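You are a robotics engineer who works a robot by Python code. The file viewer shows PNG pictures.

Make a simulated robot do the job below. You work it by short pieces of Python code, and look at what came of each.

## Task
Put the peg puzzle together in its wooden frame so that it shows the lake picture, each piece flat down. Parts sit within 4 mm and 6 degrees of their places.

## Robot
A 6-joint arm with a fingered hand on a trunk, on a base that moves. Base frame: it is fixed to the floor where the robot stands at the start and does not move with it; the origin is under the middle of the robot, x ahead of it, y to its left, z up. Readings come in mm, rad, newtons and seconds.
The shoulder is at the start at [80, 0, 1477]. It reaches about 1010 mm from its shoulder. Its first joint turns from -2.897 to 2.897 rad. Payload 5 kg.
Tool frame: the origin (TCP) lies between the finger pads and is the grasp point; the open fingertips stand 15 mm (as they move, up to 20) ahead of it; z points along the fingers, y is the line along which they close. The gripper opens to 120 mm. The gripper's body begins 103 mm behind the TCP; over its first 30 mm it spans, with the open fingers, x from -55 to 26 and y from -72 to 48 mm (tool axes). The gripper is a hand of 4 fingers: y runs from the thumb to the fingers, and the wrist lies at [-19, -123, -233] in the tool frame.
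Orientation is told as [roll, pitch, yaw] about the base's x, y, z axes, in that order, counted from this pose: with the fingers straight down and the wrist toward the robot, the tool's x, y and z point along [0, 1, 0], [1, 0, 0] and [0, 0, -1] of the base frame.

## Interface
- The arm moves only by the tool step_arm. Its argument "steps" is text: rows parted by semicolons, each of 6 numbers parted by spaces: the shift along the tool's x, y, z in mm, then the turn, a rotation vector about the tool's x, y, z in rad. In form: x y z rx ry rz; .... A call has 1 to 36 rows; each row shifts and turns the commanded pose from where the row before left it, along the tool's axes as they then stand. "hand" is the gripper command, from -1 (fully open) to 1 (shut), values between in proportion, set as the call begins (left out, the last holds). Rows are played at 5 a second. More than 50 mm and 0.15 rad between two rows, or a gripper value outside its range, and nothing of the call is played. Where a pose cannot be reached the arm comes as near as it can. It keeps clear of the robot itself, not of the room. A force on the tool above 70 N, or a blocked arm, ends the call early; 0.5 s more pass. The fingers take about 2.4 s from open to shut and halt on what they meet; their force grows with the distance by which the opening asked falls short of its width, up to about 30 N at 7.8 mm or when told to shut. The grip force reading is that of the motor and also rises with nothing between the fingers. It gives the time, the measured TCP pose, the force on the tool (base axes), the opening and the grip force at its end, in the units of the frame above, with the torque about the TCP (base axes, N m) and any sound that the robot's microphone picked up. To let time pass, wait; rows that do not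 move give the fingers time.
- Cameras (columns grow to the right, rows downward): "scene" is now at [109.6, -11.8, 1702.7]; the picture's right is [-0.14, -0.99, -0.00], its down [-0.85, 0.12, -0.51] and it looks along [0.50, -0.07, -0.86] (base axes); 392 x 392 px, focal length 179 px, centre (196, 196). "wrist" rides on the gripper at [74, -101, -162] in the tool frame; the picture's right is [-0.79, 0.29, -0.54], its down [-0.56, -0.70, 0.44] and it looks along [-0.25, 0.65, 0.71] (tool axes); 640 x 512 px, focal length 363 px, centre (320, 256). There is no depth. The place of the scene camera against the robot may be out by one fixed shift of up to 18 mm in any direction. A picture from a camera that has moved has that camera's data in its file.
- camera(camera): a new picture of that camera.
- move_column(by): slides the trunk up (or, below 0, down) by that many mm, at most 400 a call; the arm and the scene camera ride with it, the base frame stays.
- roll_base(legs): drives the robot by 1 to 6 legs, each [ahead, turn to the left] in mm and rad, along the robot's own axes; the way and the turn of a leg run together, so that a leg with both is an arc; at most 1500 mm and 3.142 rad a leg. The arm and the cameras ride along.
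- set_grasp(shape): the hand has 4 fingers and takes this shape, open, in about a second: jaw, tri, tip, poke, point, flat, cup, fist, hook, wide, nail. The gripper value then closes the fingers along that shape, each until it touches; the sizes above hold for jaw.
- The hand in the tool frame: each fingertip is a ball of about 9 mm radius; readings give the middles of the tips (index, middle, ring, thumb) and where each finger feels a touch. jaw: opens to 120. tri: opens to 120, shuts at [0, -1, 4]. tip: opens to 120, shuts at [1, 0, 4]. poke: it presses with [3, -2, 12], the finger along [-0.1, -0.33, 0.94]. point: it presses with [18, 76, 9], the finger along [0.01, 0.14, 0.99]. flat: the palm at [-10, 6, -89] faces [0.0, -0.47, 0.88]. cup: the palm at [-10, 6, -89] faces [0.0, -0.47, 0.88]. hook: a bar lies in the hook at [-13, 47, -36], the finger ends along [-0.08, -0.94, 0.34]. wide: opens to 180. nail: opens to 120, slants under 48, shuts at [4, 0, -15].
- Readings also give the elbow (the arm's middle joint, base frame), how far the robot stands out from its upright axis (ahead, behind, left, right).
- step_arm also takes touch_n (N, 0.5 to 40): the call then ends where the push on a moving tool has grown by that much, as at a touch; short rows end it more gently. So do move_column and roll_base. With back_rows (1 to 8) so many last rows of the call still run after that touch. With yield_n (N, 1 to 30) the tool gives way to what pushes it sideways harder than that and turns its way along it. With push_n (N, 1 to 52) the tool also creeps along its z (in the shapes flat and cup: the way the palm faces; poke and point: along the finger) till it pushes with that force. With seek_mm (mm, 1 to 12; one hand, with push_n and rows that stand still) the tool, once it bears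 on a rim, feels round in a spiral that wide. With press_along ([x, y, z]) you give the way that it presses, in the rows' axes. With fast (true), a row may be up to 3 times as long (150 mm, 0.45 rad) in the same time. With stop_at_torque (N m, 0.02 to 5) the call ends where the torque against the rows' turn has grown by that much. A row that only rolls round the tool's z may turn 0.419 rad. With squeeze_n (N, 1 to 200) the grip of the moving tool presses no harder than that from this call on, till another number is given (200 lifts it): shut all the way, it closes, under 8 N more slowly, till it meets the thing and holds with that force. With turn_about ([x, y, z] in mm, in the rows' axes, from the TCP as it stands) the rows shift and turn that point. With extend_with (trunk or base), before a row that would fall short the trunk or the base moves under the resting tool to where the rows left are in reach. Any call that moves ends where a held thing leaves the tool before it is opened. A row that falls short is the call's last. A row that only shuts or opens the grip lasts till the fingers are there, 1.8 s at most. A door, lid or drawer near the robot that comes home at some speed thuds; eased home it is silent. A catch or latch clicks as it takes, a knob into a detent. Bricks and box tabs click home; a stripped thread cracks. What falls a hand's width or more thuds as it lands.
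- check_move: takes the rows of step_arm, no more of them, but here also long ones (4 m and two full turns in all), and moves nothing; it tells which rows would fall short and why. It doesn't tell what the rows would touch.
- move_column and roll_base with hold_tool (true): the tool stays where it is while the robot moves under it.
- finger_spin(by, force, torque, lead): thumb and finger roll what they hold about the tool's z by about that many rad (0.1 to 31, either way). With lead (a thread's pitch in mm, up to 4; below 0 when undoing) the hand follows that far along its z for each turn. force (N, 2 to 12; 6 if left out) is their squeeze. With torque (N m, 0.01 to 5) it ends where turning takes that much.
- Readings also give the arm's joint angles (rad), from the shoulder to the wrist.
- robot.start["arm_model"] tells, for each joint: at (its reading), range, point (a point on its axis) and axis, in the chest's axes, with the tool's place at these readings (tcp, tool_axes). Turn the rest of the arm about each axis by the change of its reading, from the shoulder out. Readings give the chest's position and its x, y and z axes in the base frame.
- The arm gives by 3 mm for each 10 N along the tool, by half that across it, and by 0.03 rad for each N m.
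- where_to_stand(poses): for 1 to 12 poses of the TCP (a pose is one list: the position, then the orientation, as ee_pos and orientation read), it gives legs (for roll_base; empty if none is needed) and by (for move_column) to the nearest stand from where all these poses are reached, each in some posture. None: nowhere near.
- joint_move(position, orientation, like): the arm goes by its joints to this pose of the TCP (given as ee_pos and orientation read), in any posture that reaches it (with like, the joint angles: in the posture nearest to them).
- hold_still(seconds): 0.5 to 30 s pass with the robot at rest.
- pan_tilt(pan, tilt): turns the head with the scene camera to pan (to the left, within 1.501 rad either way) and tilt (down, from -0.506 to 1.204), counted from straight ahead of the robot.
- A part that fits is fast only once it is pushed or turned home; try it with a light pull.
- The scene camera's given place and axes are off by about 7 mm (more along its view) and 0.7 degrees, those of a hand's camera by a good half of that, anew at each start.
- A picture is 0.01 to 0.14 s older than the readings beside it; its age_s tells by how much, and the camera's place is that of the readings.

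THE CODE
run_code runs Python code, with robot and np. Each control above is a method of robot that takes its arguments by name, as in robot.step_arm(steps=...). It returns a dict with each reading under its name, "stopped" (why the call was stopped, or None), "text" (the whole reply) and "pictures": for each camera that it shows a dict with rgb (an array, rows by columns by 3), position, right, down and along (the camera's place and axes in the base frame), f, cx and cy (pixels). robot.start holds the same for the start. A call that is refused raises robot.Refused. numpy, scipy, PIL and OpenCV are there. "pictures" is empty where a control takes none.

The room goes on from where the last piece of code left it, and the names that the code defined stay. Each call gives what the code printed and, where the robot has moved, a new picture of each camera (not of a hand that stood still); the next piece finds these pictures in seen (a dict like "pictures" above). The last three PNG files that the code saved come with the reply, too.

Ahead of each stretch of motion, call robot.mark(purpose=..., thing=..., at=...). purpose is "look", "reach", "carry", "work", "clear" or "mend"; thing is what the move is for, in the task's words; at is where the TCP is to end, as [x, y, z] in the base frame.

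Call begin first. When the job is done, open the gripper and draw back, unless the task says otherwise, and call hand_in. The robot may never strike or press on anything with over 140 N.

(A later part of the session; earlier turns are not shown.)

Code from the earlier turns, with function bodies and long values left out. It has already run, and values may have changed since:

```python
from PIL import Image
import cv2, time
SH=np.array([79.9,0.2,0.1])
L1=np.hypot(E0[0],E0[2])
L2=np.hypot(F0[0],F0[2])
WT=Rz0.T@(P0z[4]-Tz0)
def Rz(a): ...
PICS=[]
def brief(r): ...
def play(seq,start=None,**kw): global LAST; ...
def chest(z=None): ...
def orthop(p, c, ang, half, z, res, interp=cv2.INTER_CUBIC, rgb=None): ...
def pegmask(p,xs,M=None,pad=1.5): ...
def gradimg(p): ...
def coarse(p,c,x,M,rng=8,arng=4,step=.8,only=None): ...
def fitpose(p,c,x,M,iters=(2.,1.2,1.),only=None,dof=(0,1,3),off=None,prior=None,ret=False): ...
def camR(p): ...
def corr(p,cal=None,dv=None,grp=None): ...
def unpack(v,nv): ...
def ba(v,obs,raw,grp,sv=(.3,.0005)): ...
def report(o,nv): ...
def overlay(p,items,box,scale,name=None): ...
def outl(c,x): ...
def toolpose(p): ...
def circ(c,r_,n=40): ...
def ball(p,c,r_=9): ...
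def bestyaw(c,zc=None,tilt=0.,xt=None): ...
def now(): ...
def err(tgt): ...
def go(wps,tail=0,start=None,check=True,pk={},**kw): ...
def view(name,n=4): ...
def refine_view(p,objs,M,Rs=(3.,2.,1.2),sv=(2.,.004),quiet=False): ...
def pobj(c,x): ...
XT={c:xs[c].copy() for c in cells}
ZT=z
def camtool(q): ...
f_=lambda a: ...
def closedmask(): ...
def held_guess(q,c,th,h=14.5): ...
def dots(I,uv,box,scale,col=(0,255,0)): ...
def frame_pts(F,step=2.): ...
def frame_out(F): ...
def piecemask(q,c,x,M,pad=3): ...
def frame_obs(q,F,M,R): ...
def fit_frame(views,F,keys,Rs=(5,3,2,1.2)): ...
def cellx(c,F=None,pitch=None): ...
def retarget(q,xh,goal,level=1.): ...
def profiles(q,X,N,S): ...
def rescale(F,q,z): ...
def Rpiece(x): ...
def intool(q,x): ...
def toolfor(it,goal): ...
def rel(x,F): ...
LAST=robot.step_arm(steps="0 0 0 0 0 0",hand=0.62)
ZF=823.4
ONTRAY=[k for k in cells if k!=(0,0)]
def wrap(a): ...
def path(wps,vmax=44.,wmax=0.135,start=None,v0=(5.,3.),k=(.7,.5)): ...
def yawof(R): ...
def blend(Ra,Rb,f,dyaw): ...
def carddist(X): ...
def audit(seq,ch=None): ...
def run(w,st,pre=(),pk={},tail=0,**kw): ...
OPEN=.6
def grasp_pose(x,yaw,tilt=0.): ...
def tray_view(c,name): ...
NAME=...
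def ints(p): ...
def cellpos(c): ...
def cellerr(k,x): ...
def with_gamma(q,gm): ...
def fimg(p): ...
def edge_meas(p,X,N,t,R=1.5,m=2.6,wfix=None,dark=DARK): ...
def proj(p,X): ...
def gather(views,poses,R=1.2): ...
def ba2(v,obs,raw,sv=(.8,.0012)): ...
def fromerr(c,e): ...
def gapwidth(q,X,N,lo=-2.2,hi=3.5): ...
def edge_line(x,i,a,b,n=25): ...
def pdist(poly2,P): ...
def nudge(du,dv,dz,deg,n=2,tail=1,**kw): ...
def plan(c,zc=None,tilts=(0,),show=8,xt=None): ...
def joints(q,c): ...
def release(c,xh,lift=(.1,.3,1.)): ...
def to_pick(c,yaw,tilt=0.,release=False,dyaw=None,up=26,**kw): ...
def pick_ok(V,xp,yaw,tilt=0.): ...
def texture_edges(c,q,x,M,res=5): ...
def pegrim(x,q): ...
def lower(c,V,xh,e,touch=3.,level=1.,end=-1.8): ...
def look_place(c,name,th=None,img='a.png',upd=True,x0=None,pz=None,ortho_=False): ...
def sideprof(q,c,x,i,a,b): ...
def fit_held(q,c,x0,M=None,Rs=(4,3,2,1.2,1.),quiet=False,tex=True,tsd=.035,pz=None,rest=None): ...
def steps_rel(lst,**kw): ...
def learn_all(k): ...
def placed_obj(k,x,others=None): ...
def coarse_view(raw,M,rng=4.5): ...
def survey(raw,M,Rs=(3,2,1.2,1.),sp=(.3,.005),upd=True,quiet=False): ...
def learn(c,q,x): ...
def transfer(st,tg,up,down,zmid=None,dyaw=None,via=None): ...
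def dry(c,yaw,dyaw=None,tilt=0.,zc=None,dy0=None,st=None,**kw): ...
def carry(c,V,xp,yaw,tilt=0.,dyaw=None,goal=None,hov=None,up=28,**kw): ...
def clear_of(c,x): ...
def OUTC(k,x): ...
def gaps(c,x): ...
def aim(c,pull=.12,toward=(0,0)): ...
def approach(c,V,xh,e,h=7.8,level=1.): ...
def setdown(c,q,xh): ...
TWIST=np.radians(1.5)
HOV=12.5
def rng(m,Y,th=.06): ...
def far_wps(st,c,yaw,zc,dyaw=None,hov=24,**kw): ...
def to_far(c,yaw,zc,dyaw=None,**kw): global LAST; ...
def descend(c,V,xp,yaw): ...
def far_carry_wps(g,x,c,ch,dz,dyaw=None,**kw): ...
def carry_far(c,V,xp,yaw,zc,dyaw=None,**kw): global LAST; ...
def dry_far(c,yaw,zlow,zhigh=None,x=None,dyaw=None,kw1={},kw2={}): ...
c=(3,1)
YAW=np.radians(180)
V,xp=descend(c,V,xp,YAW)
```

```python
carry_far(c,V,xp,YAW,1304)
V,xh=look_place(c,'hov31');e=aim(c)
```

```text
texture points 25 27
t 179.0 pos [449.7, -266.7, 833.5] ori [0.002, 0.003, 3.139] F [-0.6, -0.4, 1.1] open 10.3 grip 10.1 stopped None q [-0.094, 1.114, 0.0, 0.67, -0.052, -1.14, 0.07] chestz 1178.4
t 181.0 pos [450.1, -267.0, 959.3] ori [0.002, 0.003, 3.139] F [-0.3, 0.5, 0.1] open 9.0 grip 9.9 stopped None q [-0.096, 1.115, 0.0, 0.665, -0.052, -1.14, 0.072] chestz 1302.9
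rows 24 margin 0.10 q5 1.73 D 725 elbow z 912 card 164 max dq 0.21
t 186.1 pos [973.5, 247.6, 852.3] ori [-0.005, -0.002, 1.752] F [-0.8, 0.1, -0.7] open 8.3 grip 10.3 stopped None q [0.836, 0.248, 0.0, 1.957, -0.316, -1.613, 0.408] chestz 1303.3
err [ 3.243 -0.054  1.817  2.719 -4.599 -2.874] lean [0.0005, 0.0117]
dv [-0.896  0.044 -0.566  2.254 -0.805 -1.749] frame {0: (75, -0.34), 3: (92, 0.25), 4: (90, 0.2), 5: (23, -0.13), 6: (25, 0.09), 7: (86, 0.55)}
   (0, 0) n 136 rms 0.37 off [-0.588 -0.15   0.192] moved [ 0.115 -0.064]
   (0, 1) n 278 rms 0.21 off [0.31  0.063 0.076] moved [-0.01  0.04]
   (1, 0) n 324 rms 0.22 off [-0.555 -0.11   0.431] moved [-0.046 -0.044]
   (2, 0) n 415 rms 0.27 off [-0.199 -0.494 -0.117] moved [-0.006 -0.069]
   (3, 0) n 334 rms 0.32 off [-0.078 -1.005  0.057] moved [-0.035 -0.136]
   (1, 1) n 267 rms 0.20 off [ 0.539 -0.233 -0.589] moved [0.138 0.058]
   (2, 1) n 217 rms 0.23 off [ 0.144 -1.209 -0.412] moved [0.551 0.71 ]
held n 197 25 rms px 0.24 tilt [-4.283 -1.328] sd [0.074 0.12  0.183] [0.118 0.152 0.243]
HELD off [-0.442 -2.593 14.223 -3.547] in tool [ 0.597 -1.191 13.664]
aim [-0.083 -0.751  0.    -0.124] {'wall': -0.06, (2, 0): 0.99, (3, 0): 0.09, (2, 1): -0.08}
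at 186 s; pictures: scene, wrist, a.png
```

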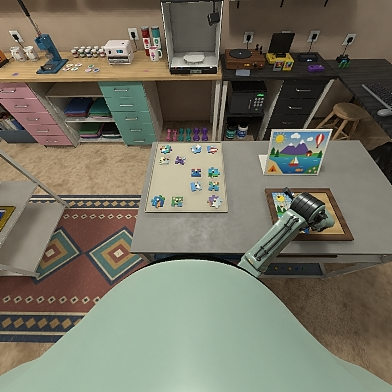

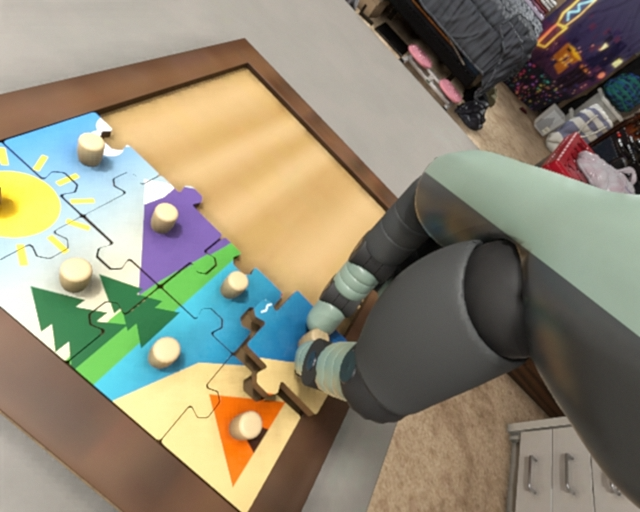

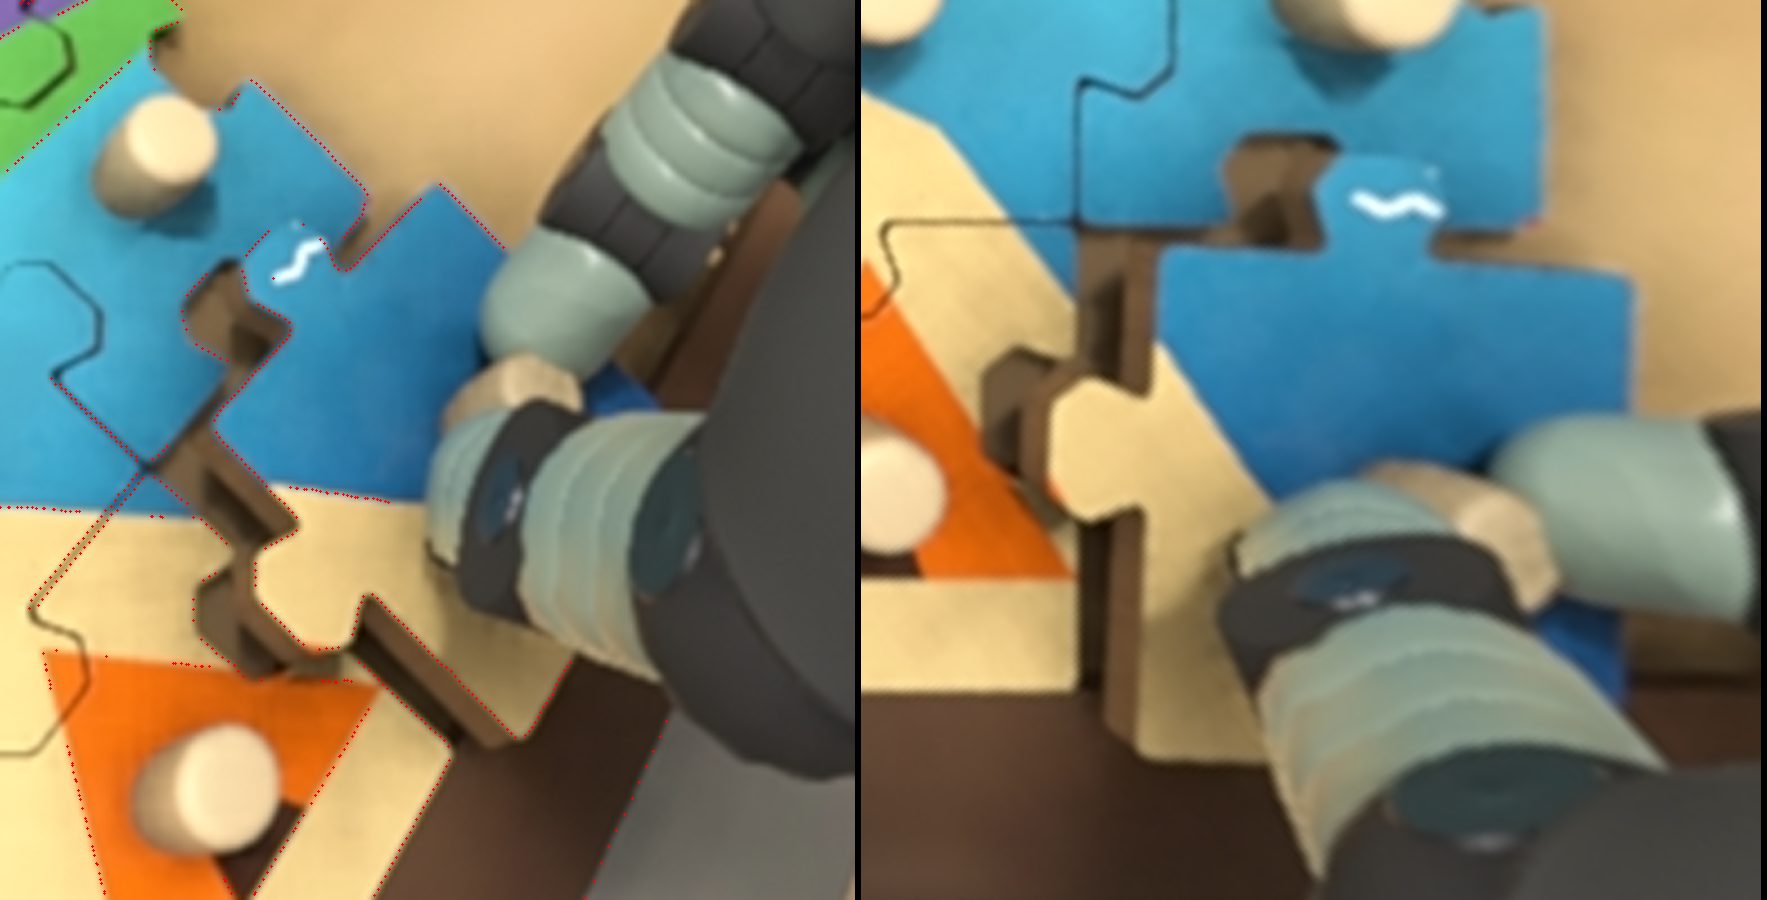

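```python
e=np.array([0.0,-0.85,0,-0.1]);approach(c,V,xh,e); V,xh=look_place(c,'low31'); e=aim(c)
```

```text
t 187.8 pos [971.0, 247.1, 846.1] ori [0.009, -0.079, 1.809] F [0.7, -0.9, 0.4] open 8.4 grip 10.0 stopped None q [0.836, 0.188, 0.0, 1.986, -0.302, -1.497, 0.382] chestz 1303.3
dv [ 0.932 -0.33  -0.512  0.137  1.154  0.176] frame {0: (76, -0.25), 3: (85, -0.12), 4: (95, 0.11), 5: (19, 0.05), 6: (23, 0.29), 7: (80, 1.14)}
   (0, 0) n 164 rms 0.34 off [-0.616 -0.075  0.127] moved [-0.077 -0.025]
   (0, 1) n 257 rms 0.20 off [0.321 0.048 0.12 ] moved [0.016 0.01 ]
   (1, 0) n 339 rms 0.18 off [-0.64  -0.124  0.383] moved [ 0.011 -0.085]
   (2, 0) n 430 rms 0.25 off [-0.304 -0.532 -0.193] moved [ 0.034 -0.106]
   (3, 0) n 277 rms 0.28 off [-0.246 -1.102 -0.083] moved [ 0.091 -0.172]
   (1, 1) n 261 rms 0.22 off [ 0.564 -0.238 -0.617] moved [0.005 0.025]
   (2, 1) n 191 rms 0.16 off [ 0.255 -1.332 -0.491] moved [0.127 0.107]
held n 198 25 rms px 0.21 tilt [-0.195  0.163] sd [0.057 0.129 0.168] [0.116 0.155 0.226]
HELD off [-0.136  0.055  8.736 -0.232] in tool [ 0.601 -1.226 13.656]
aim [-0.087 -0.835  0.    -0.105] {'wall': -0.13, (2, 0): 1.09, (3, 0): -0.01, (2, 1): -0.15}
at 188 s; pictures: scene, wrist, a.png
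```

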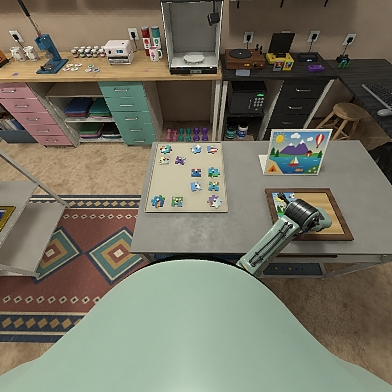

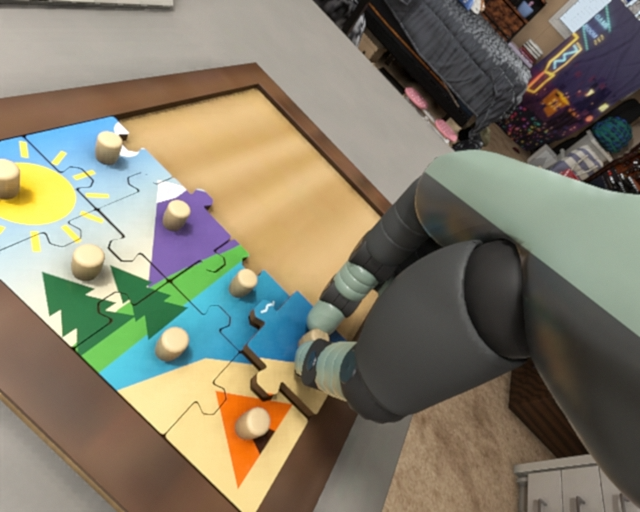

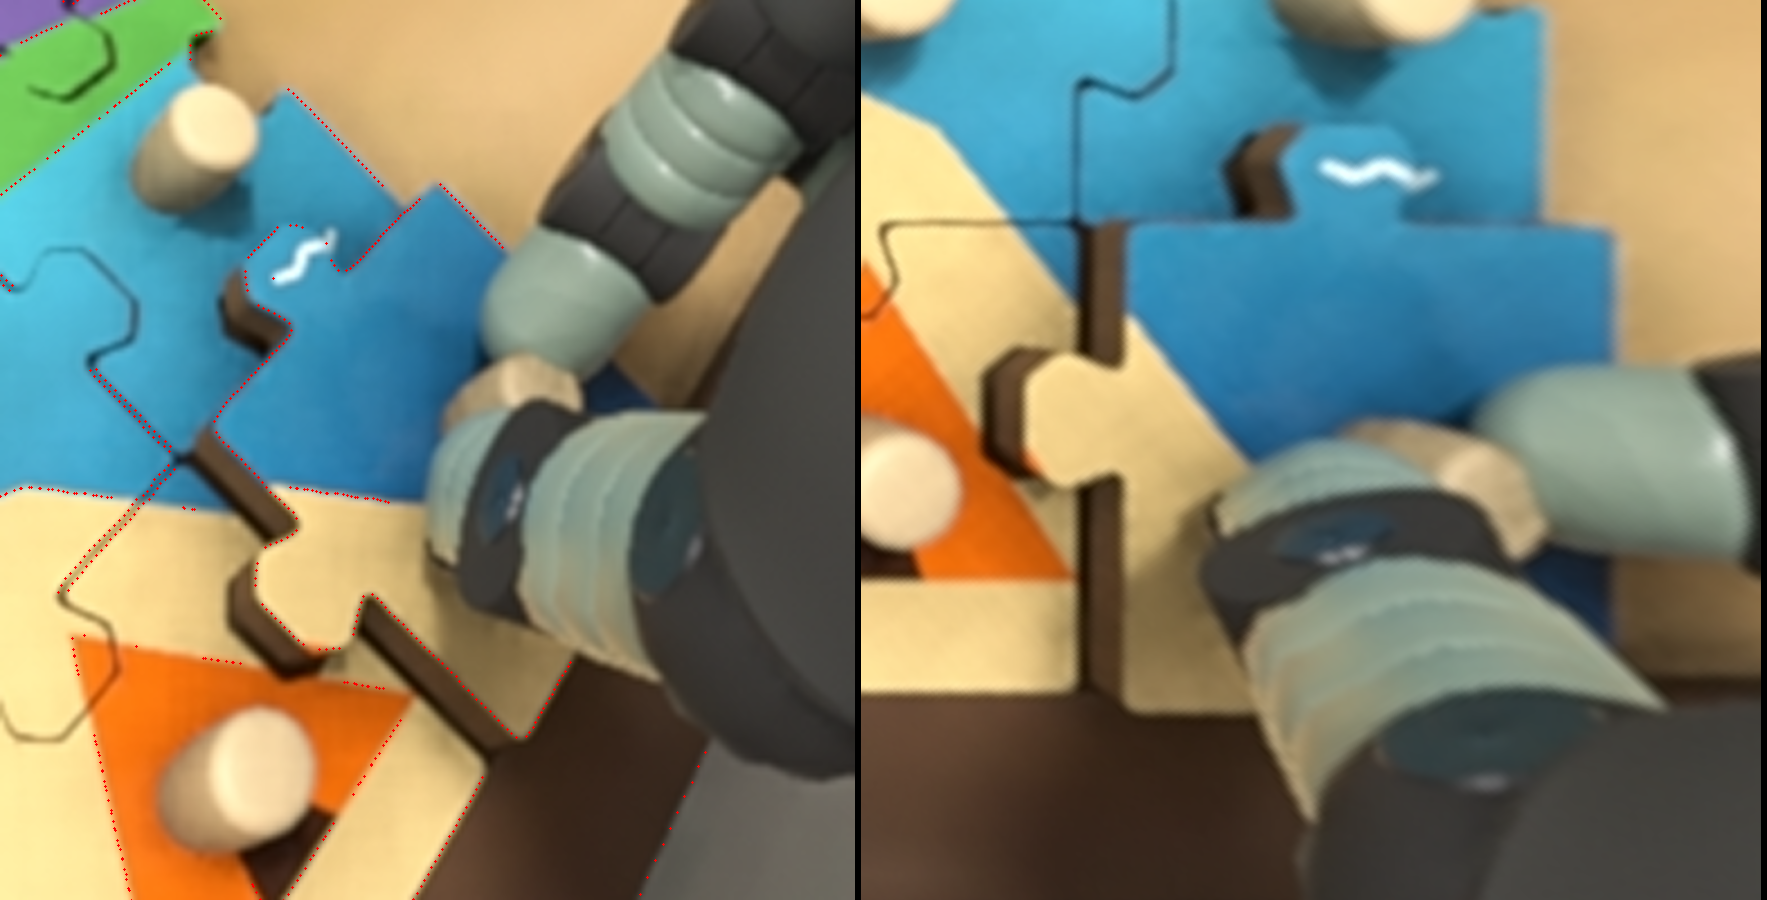

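```python
e=np.array([0.0,-1.05,0,-0.2]);print(gaps(c,fromerr(c,e)));lower(c,V,xh,e,level=0); V,xh=look_place(c,'down31')
```

```text
{'wall': np.float64(-0.3896502498668103), (2, 0): np.float64(1.3052297975927172), (3, 0): np.float64(0.12390360860139003), (2, 1): np.float64(0.0954210767323741)}
t 190.0 pos [971.7, 247.6, 840.4] ori [0.009, -0.077, 1.809] F [-0.8, 0.0, 1.1] open 9.5 grip 9.9 stopped stopped in row 8: the force on the tool changed by as much as was asked; the commanded pose now lies on the row's line, as far along as the tool got q [0.838, 0.183, 0.0, 1.979, -0.302, -1.485, 0.384] chestz 1303.2
of 10 rows
dv [-0.243  0.59   0.112  0.429  1.59  -0.28 ] frame {0: (76, -0.21), 3: (86, -0.06), 4: (95, 0.07), 5: (26, 0.31), 6: (22, 0.23), 7: (80, 1.14)}
   (0, 0) n 161 rms 0.35 off [-0.739 -0.091  0.063] moved [ 0.011 -0.124]
   (0, 1) n 262 rms 0.20 off [0.203 0.005 0.086] moved [ 0.038 -0.12 ]
   (1, 0) n 334 rms 0.20 off [-0.675 -0.195  0.502] moved [ 0.07  -0.038]
   (2, 0) n 384 rms 0.26 off [-0.225 -0.703 -0.399] moved [0.173 0.072]
   (3, 0) n 223 rms 0.31 off [-0.221 -0.927 -0.501] moved [-0.174  0.031]
   (1, 1) n 261 rms 0.25 off [ 0.441 -0.288 -0.451] moved [ 0.045 -0.124]
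   (2, 1) n 192 rms 0.24 off [ 0.505 -1.334  0.226] moved [0.011 0.25 ]
held n 148 25 rms px 0.21 tilt [-0.411 -4.482] sd [0.117 0.176 0.233] [0.218 0.196 0.413]
HELD off [-0.488 -1.771  4.359 -1.178] in tool [-0.368 -1.883 13.132]
at 190 s; pictures: scene, wrist, a.png
```

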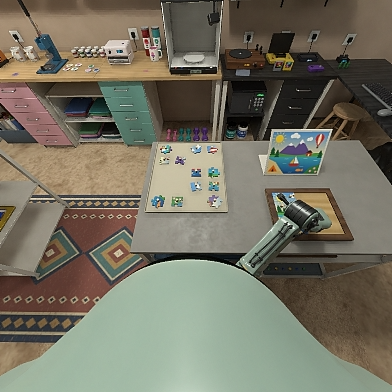

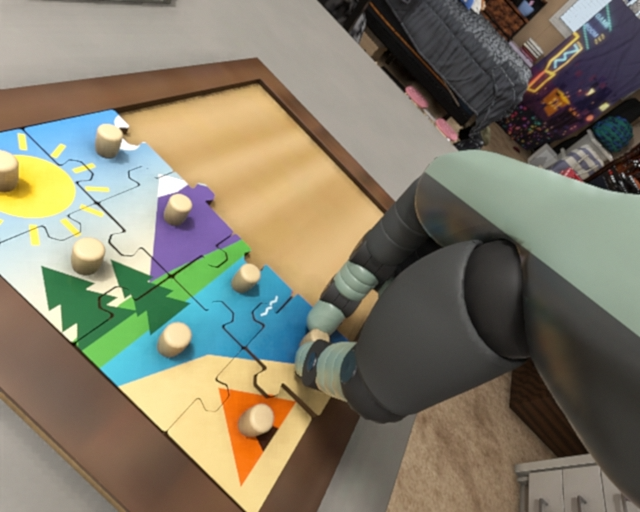

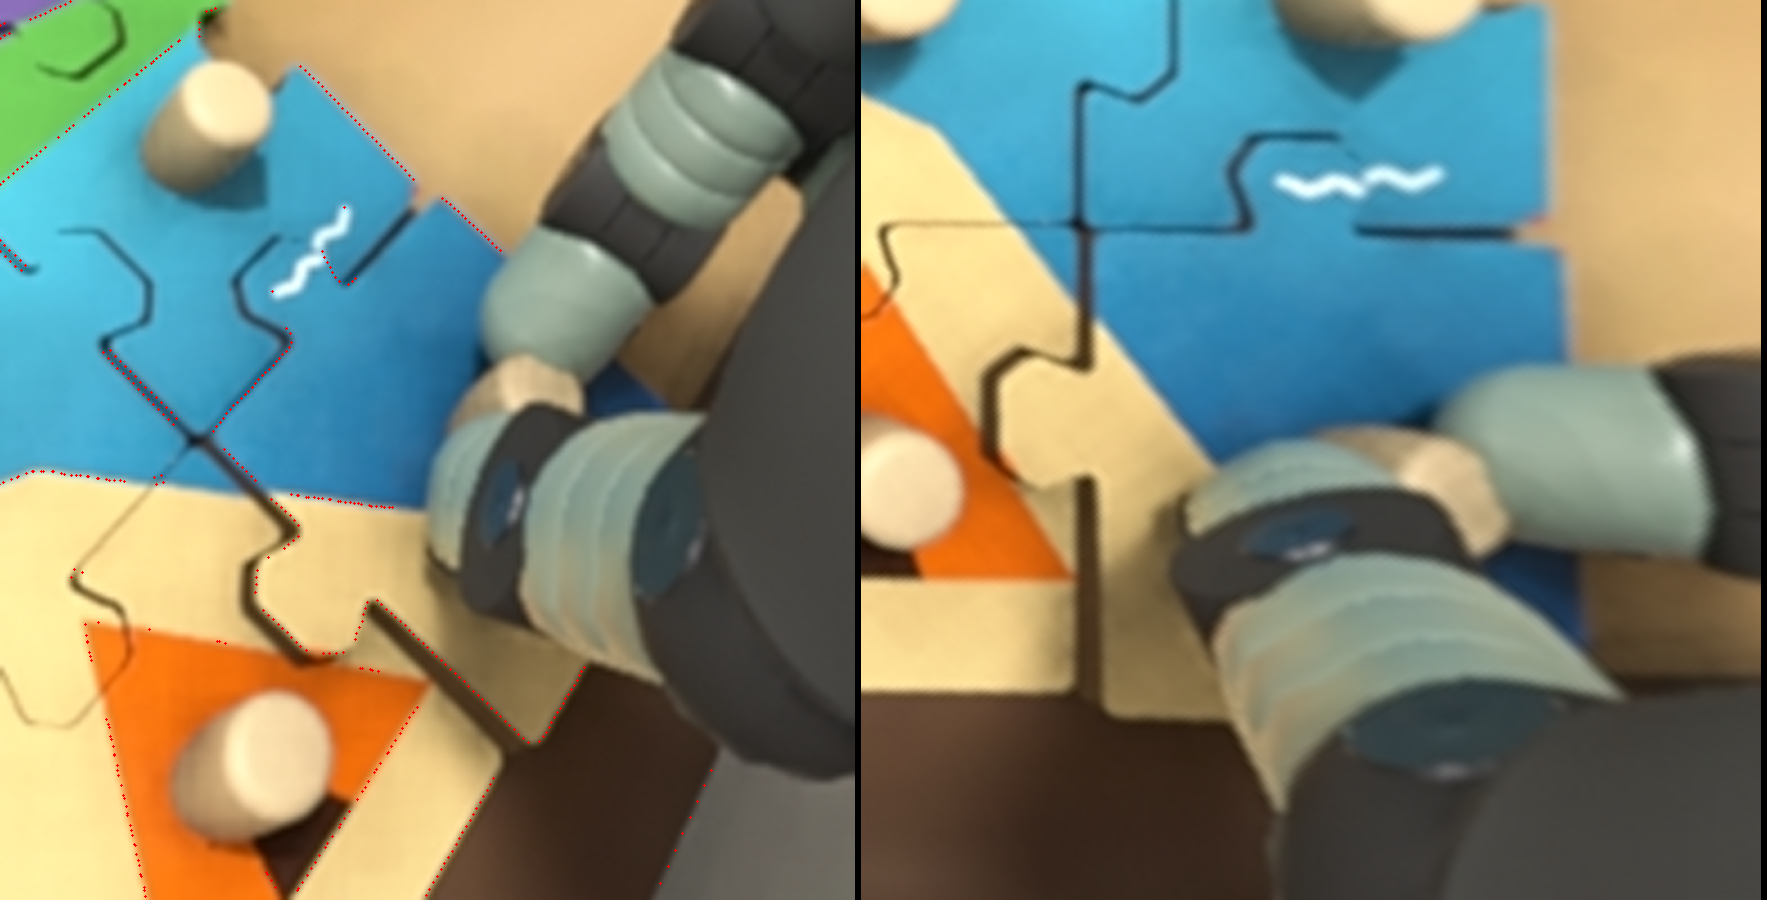

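```python
robot.mark(purpose="mend",thing=NAME[c],at=ints(now()[0]+[-1.4,0,-4]))
steps_rel([(0.1,.6,0,.3),(0.2,1.2,0,.6),(0.2,1.5,-.3,.7),(0.2,1.5,-1.2,.7),(0.2,1.3,-2.4,.7),(0.2,1.1,-3.6,.7),(0.2,1.0,-4.6,.7)],touch_n=4.)
V,xh=look_place(c,'down31b')
```

```text
t 191.6 pos [973.1, 248.7, 838.2] ori [0.01, -0.077, 1.818] F [-0.3, 1.4, 1.7] open 9.5 grip 9.8 stopped None q [0.84, 0.18, 0.0, 1.97, -0.293, -1.471, 0.38] chestz 1303.3
dv [ 0.617 -2.075 -1.859 -0.17   0.827 -1.743] frame {0: (76, -0.19), 3: (84, -0.1), 4: (96, 0.07), 5: (26, 0.31), 6: (21, 0.4), 7: (79, 1.19)}
   (0, 0) n 166 rms 0.37 off [-0.739 -0.124  0.025] moved [ 0.033 -0.002]
   (0, 1) n 252 rms 0.20 off [ 0.213 -0.017  0.121] moved [0.023 0.009]
   (1, 0) n 339 rms 0.21 off [-0.657 -0.242  0.576] moved [0.048 0.017]
   (2, 0) n 369 rms 0.27 off [-0.213 -0.817 -0.457] moved [0.115 0.008]
   (3, 0) n 247 rms 0.30 off [-0.227 -1.071 -0.37 ] moved [ 0.143 -0.011]
   (1, 1) n 211 rms 0.23 off [ 0.48  -0.334 -0.44 ] moved [0.048 0.037]
   (2, 1) n 117 rms 0.24 off [ 0.031 -0.382  0.796] moved [-0.97  -0.438]
held n 74 25 rms px 0.23 tilt [ 0.234 -0.193] sd [0.161 0.324 0.365] [0.34  0.361 0.608]
HELD off [ 0.334 -0.364 -0.056  1.292] in tool [-0.018 -1.33  13.748]
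at 192 s; pictures: scene, wrist, a.png
```

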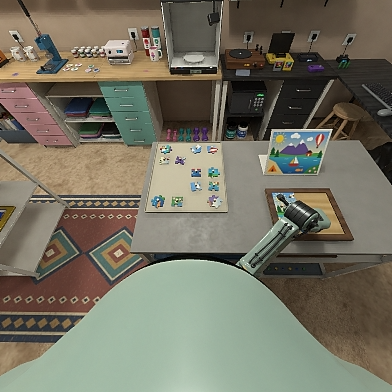

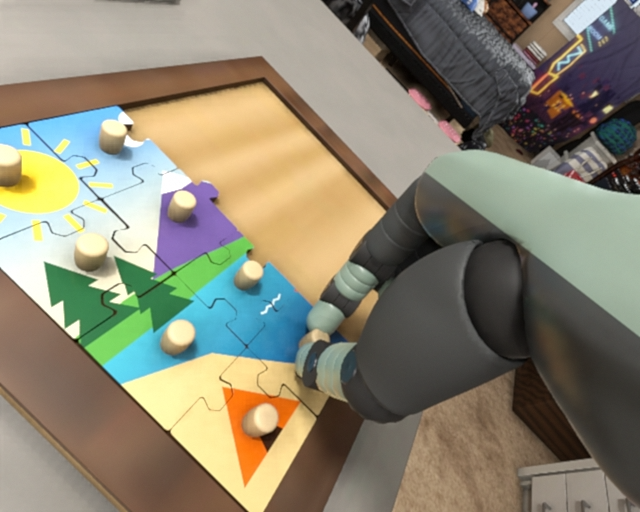

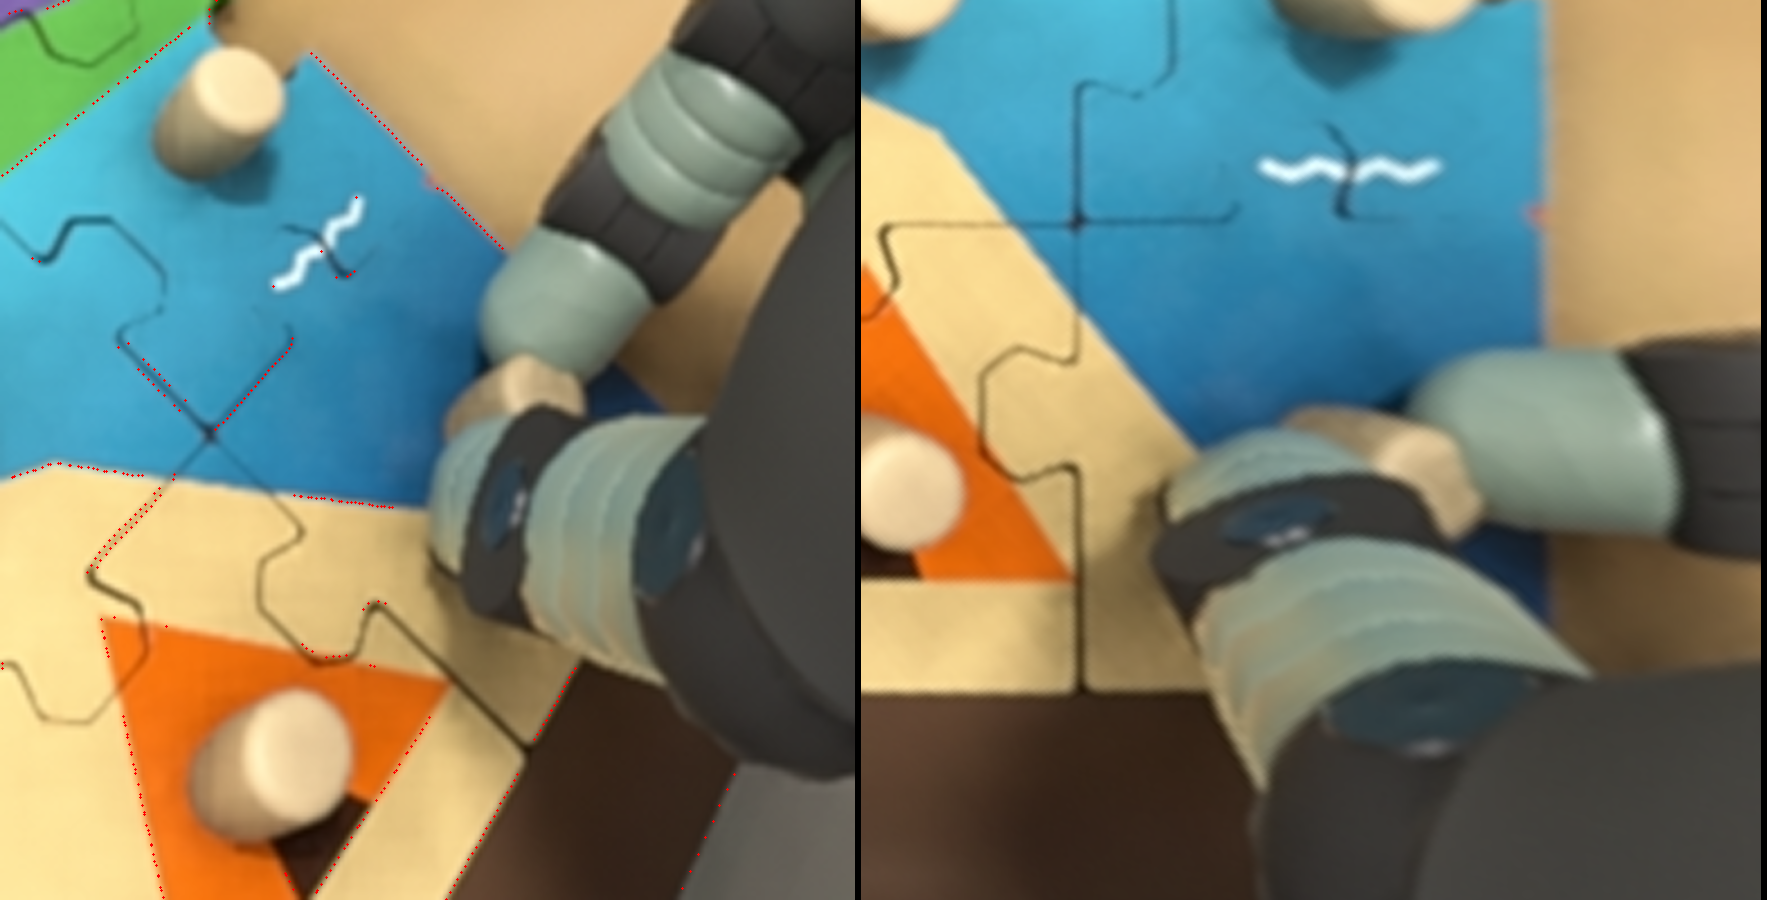

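```python
setdown(c,V,xh)
c=(0,2);YAW=np.radians(168)
x=XT[c].copy();x[3]+=2.1
for zh in (1304,1275): dry_far(c,YAW,1190,zh,x=x)
for zc in (1304,1290,1275,1260):
    plan((1,2),zc)
    g=grasp_pose(cellx((0,2)),np.radians(145));dry((1,2),np.radians(120),zc=zc,st=g)
# room for turning on the tray
for k in [(0,2),(2,2),(1,4)]:
    P=OUTC(k,XT[k]);r=np.linalg.norm(P-XT[k][:2],axis=1).max()
    print(k,'radius %.1f'%r,{j:round(np.linalg.norm(OUTC(j,XT[j])-XT[k][:2],axis=1).min(),1) for j in ONTRAY if j!=k and np.linalg.norm(XT[j][:2]-XT[k][:2])<135})
```

```text
set (3, 1) [ 0.334 -0.364 -0.056  1.292]
rows 22 margin 0.09 q5 1.63 D 724 elbow z 909 card 127 max dq 0.17
at pick rows 2 margin 0.09 q5 1.20 D 728 elbow z 1030 card 271 max dq 0.05
rows 20 margin 0.12 q5 1.51 D 723 elbow z 960 card 50 max dq 0.18
place yaw 144.30828865049443
rows 22 margin 0.09 q5 1.63 D 724 elbow z 909 card 127 max dq 0.17
at pick rows 2 margin 0.09 q5 1.20 D 728 elbow z 1030 card 271 max dq 0.05
rows 20 margin 0.12 q5 1.59 D 722 elbow z 939 card 50 max dq 0.19
place yaw 144.30828865049443
(1, 2) rot 98 best [(0.07, 124, 222, 0), (0.05, 120, 218, 0), (0.03, 128, 226, 0)] pick range None
rows 22 margin 0.05 q5 1.67 D 736 elbow z 934 card 94 max dq 0.21
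rows 23 margin 0.06 q5 1.80 D 734 elbow z 929 card 112 max dq 0.29
place yaw -141.59768409606917
(1, 2) rot 98 best [(0.09, 124, 222, 0), (0.07, 120, 218, 0), (0.05, 128, 226, 0)] pick range (124, 124)
rows 22 margin 0.07 q5 1.70 D 732 elbow z 923 card 94 max dq 0.21
rows 23 margin 0.08 q5 1.82 D 729 elbow z 919 card 112 max dq 0.28
place yaw -141.59768409606917
(1, 2) rot 98 best [(0.11, 124, 222, 0), (0.09, 120, 218, 0), (0.07, 128, 226, 0)] pick range (120, 124)
rows 22 margin 0.09 q5 1.73 D 727 elbow z 912 card 94 max dq 0.20
rows 23 margin 0.08 q5 1.85 D 725 elbow z 908 card 112 max dq 0.27
place yaw -141.59768409606917
(1, 2) rot 98 best [(0.11, 120, 218, 0), (0.1, 124, 222, 0), (0.09, 128, 226, 0)] pick range (120, 128)
rows 22 margin 0.01 q5 1.77 D 723 elbow z 901 card 94 max dq 0.20
rows 23 margin -0.03 q5 1.88 D 721 elbow z 897 card 112 max dq 0.27
place yaw -141.59768409606917
(0, 2) radius 37.4 {(0, 4): np.float64(65.0), (1, 2): np.float64(91.7)}
(2, 2) radius 37.4 {(1, 2): np.float64(92.1), (1, 4): np.float64(64.6)}
(1, 4) radius 36.4 {(1, 2): np.float64(63.7), (2, 2): np.float64(53.9)}
at 192 s; pictures: none, as the robot has not moved
```

```python
raw=[p for p in PICS if p.get('name')=='far31'];print(len(raw),list(PICS[-1].keys()))
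raw=raw[0] if raw else PICS[-5]
q=corr(raw)
A=orthop(q,np.array([490,-250,0,0.]),np.pi/2,200,808.6,2.5)
im=Image.fromarray(A);from PIL import ImageDraw
d=ImageDraw.Draw(im)
for k in [(0,2),(2,2),(1,4)]:
    u=(XT[k][1]+250+200)*2.5;v=(XT[k][0]-490+200)*2.5;r=37.4*2.5;d.ellipse([u-r,v-r,u+r,v+r],outline=(255,0,0))
im.save('a.png')
```

```text
1 ['position', 'right', 'down', 'along', 'f', 'cx', 'cy', 'age_s', 'rgb', 'name', 'cam', 'ee', 'reading', 'f32', 'gm', 'g', 'hand', 'M', 'q', 'xh', 'placed', 'c']
at 192 s; pictures: a.png
```

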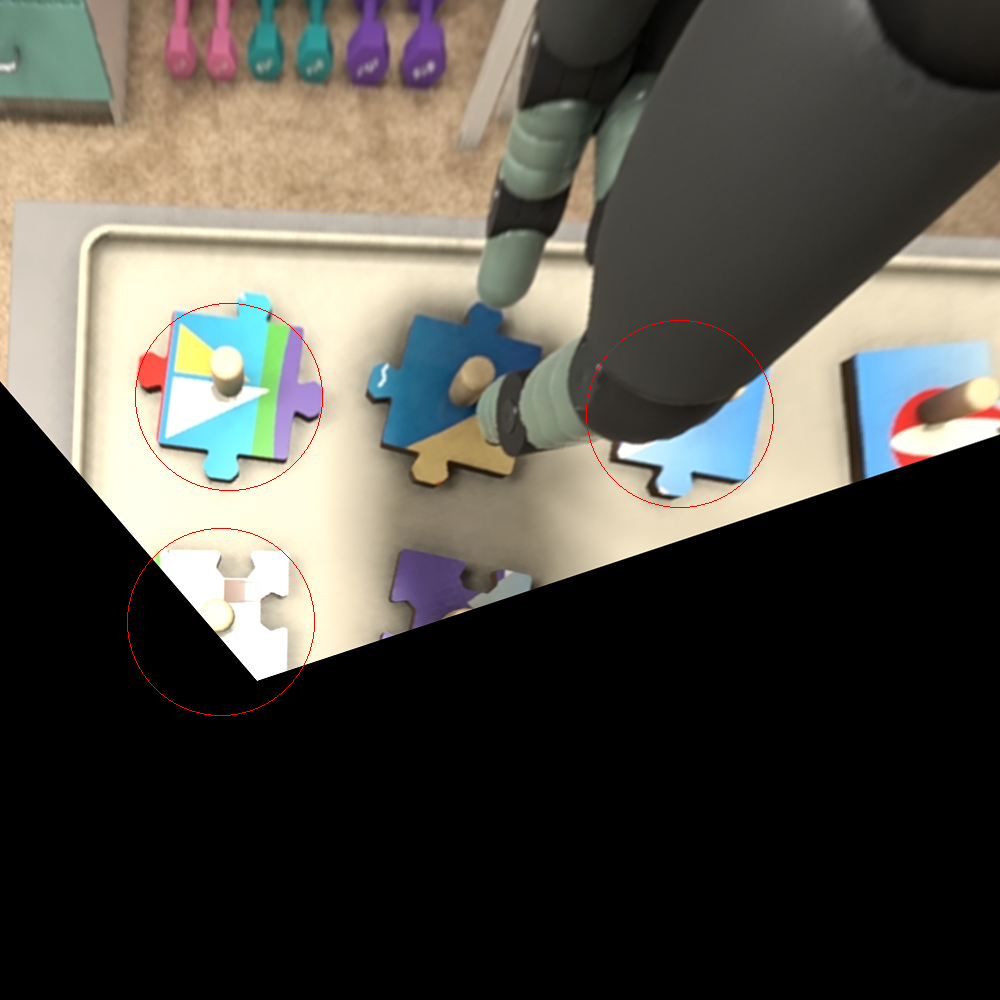

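```python
V,xp=to_far(c,YAW,1190)
print(camtool(V)[0]-grasp_pose(xp,YAW)[0])
assert np.abs(camtool(V)[0]-grasp_pose(xp,YAW)[0]-[0,0,24]).max()<7
V,xp=descend(c,V,xp,YAW);print(pick_ok(V,xp,YAW))
```

```text
rows 26 margin 0.08 q5 1.63 D 724 elbow z 908 card 127 max dq 0.17
t 198.4 pos [456.6, -179.9, 964.7] ori [-0.006, 0.003, 2.941] F [-0.8, 0.1, -1.1] open 24.9 grip 0.2 stopped None q [-0.012, 1.082, 0.0, 0.756, -0.131, -1.208, 0.183] chestz 1303.3
err [ 0.796 -4.016 -0.485  4.134 -4.691  8.503] lean [0.0005, 0.0117]
t 200.3 pos [455.9, -178.2, 852.9] ori [-0.006, 0.003, 2.941] F [0.3, 0.2, 0.0] open 24.9 grip 0.0 stopped None q [-0.009, 1.08, 0.0, 0.756, -0.127, -1.204, 0.18] chestz 1191.4
lean [0.0009, 0.0116]
view fit n 252 rms px 0.29 dv [ 0.73  -0.505 -1.177  0.817 -4.519  0.314]
piece vs map [-0.039  0.038] peg in tool [-1.434  1.067 38.69 ]
[ 1.466 -2.817 24.389]
rows 4 margin 0.09 q5 1.19 D 728 elbow z 1030 card 271 max dq 0.02
t 201.4 pos [453.8, -176.7, 828.5] ori [-0.001, -0.005, 2.931] F [0.2, -0.5, 0.5] open 24.9 grip 0.1 stopped None q [-0.007, 1.063, 0.0, 0.719, -0.133, -1.14, 0.195] chestz 1191.6
err [-0.476 -0.574 -1.716  2.056  5.652 -0.922] lean [0.0004, 0.0116]
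view fit n 220 rms px 0.3 dv [ 1.051  0.052 -0.44   0.373 -3.199 -0.767]
piece vs map [-0.033  0.037] peg in tool [ 0.464 -1.373 13.135]
grasp correction [0.301 0.371 1.159]
True
at 201 s; pictures: scene, wrist
```

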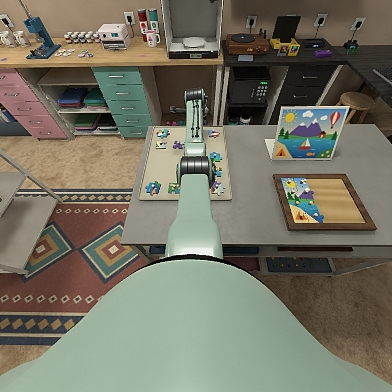

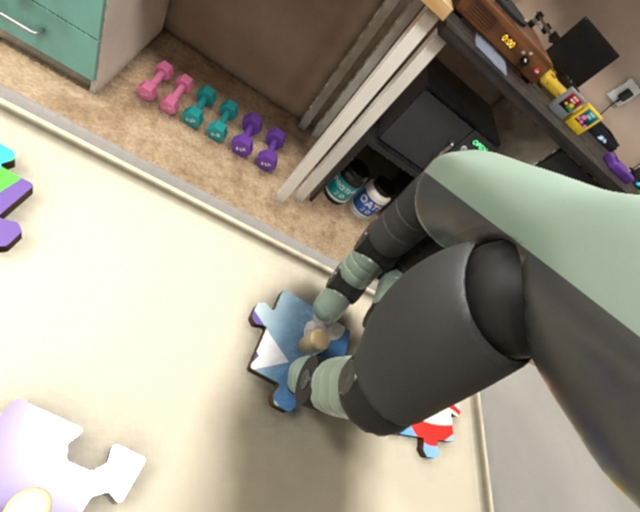

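```python
learn(c,V,xp);st=camtool(V);g=grasp_pose(xp,YAW);g=(g[0]+[0,0,.6],g[1])
robot.mark(purpose="work",thing=NAME[c],at=ints(g[0]))
play([g]*2,start=st,hand=1,squeeze_n=6)
LAST=robot.finger_spin(by=-2.1,force=5);print(LAST['text'])
```

```text
texture points 67 62
t 202.3 pos [454.5, -175.8, 831.4] ori [0.0, 0.003, 2.924] F [-1.2, 0.0, 0.2] open 6.0 grip 3.7 stopped None q [-0.007, 1.072, 0.0, 0.707, -0.136, -1.148, 0.204] chestz 1191.6
time: 207.2
ee_pos: [454.5, -175.8, 831.3]
orientation: [0.0, 0.003, 2.924]
ft_force: [-0.7, 0.5, 0.6]
moment: [0.01, 0.0, 0.0]
opening: 11.3
grip_force: 0.1
shape: tip
fingertips: [[6.8, 16.4, 5.9], [-12.0, -2.8, -47.9], [-33.4, -6.0, -58.0], [-4.9, -17.3, 3.5]]
joint angles: [-0.007, 1.072, 0.0, 0.707, -0.136, -1.148, 0.204]
elbow: [916.1, -205.2, 1029.7]
trunk travel left (down, up): [-468.0, 372.0]
robot x, y, heading: [1372.3, -217.3, 3.117]
stands out: [975.0, 296.0, 338.0, 340.0]
chest position: [1373.7, -201.9, 1191.6]
chest axes: [[-0.9995, 0.0315, 0.0001], [-0.0315, -0.9994, 0.0116], [0.0005, 0.0116, 0.9999]]
head pan, tilt: [0.0, 1.0]
fingers rolled: -2.077
strokes: 2
at 207 s; pictures: scene, wrist
```

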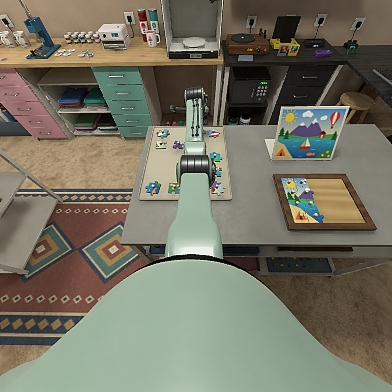

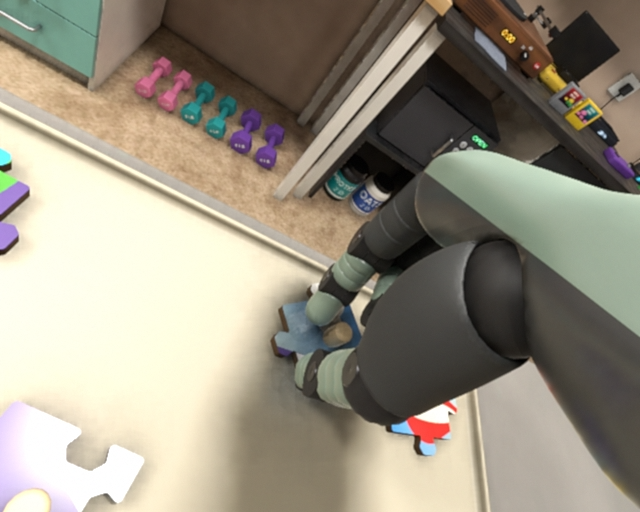

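```python
V=view('spun02')
box=(240,250,420,410)
Image.fromarray(np.array(Image.fromarray(V['rgb']).crop(box).resize((1080,960),Image.BICUBIC))).save('a.png')
Image.fromarray(orthop(V,XT[c],np.pi/2,60,ZT,7)).save('b.png')
```

```text
at 207 s; pictures: a.png, b.png
```

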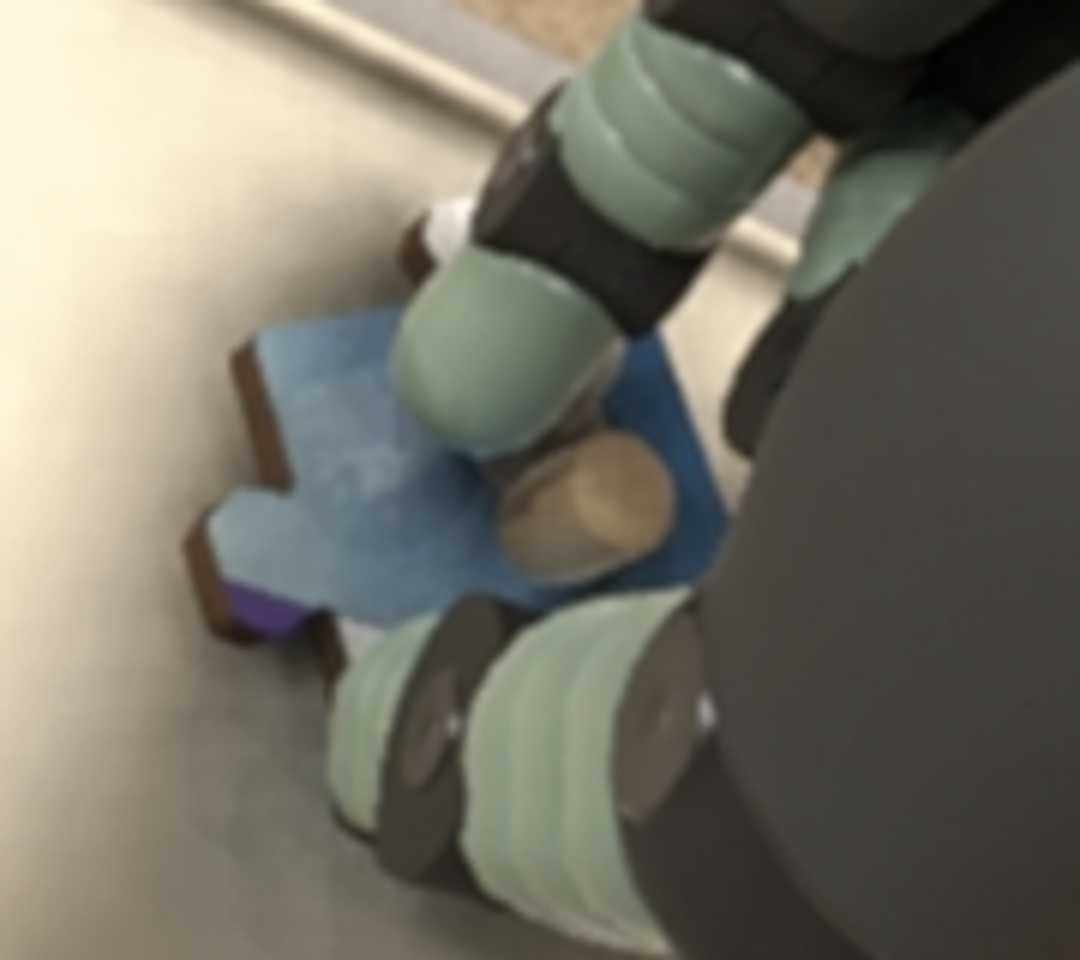

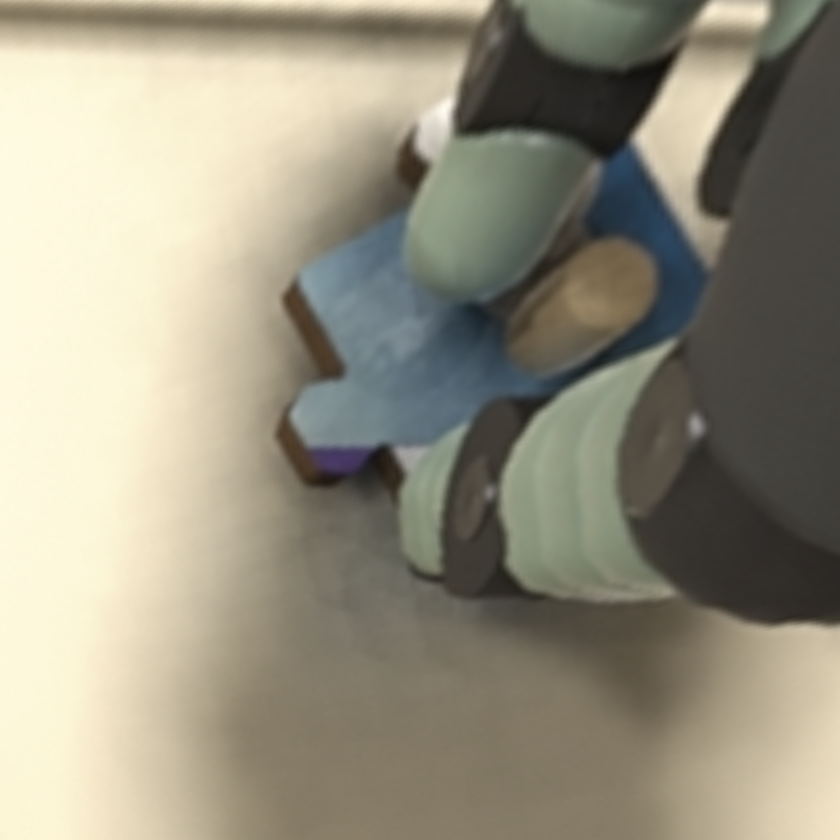

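```python
raw=PICS[-1]
M=np.zeros((512,640),np.uint8)
cv2.fillPoly(M,[np.array([(304,308),(316,288),(330,255),(420,160),(640,160),(640,512),(440,420),(385,425),(300,400),(292,365),(316,347),(352,345),(360,330),(358,312),(352,304),(344,310),(330,325),(315,328)],np.int32)],1)
others=[k for k in ONTRAY if k!=c]
M2=pegmask(V,[XT[k] for k in others],M.copy())
q,_=refine_view(raw,[pobj(k,XT[k]) for k in others],M2,Rs=(4,3,2,1.2),sv=(1.,.0015))
x0=XT[c]+[-12,18,0,np.radians(40)]
s_,x1,vis=coarse(q,c,x0,M,rng=7,arng=18);print(s_,x1,np.degrees(x1[3]),vis)
x2,n,rms,sd,uv=fitpose(q,c,x1,M,ret=True);print(x2,np.degrees(x2[3]),n,rms,sd)
box=(240,250,420,410)
Image.fromarray(dots(dots(overlay(q,[],box,6),proj(q,outl(c,x2)),box,6,(0,255,0)),uv,box,6,(255,0,0))).save('a.png')
tp,tR=camtool(q);print('peg in tool',tR.T@(x2[:3]-tp))
print({j:round(pdist(OUTC(j,XT[j]),OUTC(c,x2)).min(),1) for j in others if np.linalg.norm(XT[j][:2]-x2[:2])<135})
for zc in (1190,): plan(c,zc,xt=x2)
```

```text
view fit n 146 rms px 0.3 dv [ 0.425  1.064  0.083  1.233 -2.012  0.129]
3.7967771314390824 [ 445.315 -160.607  814.642    0.519] 29.72153595004771 0.373015873015873
[ 445.179 -160.835  814.642    0.517] 29.631711540046837 70 0.27591878996013847 [0.071 0.033 0.002]
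peg in tool [-13.177  12.711  15.184]
{(0, 4): np.float64(11.4)}
(0, 2) rot 57 best [(0.05, 168, 225, 0), (0.05, 164, 221, 0), (0.04, 160, 217, 0)] pick range None
at 207 s; pictures: a.png
```

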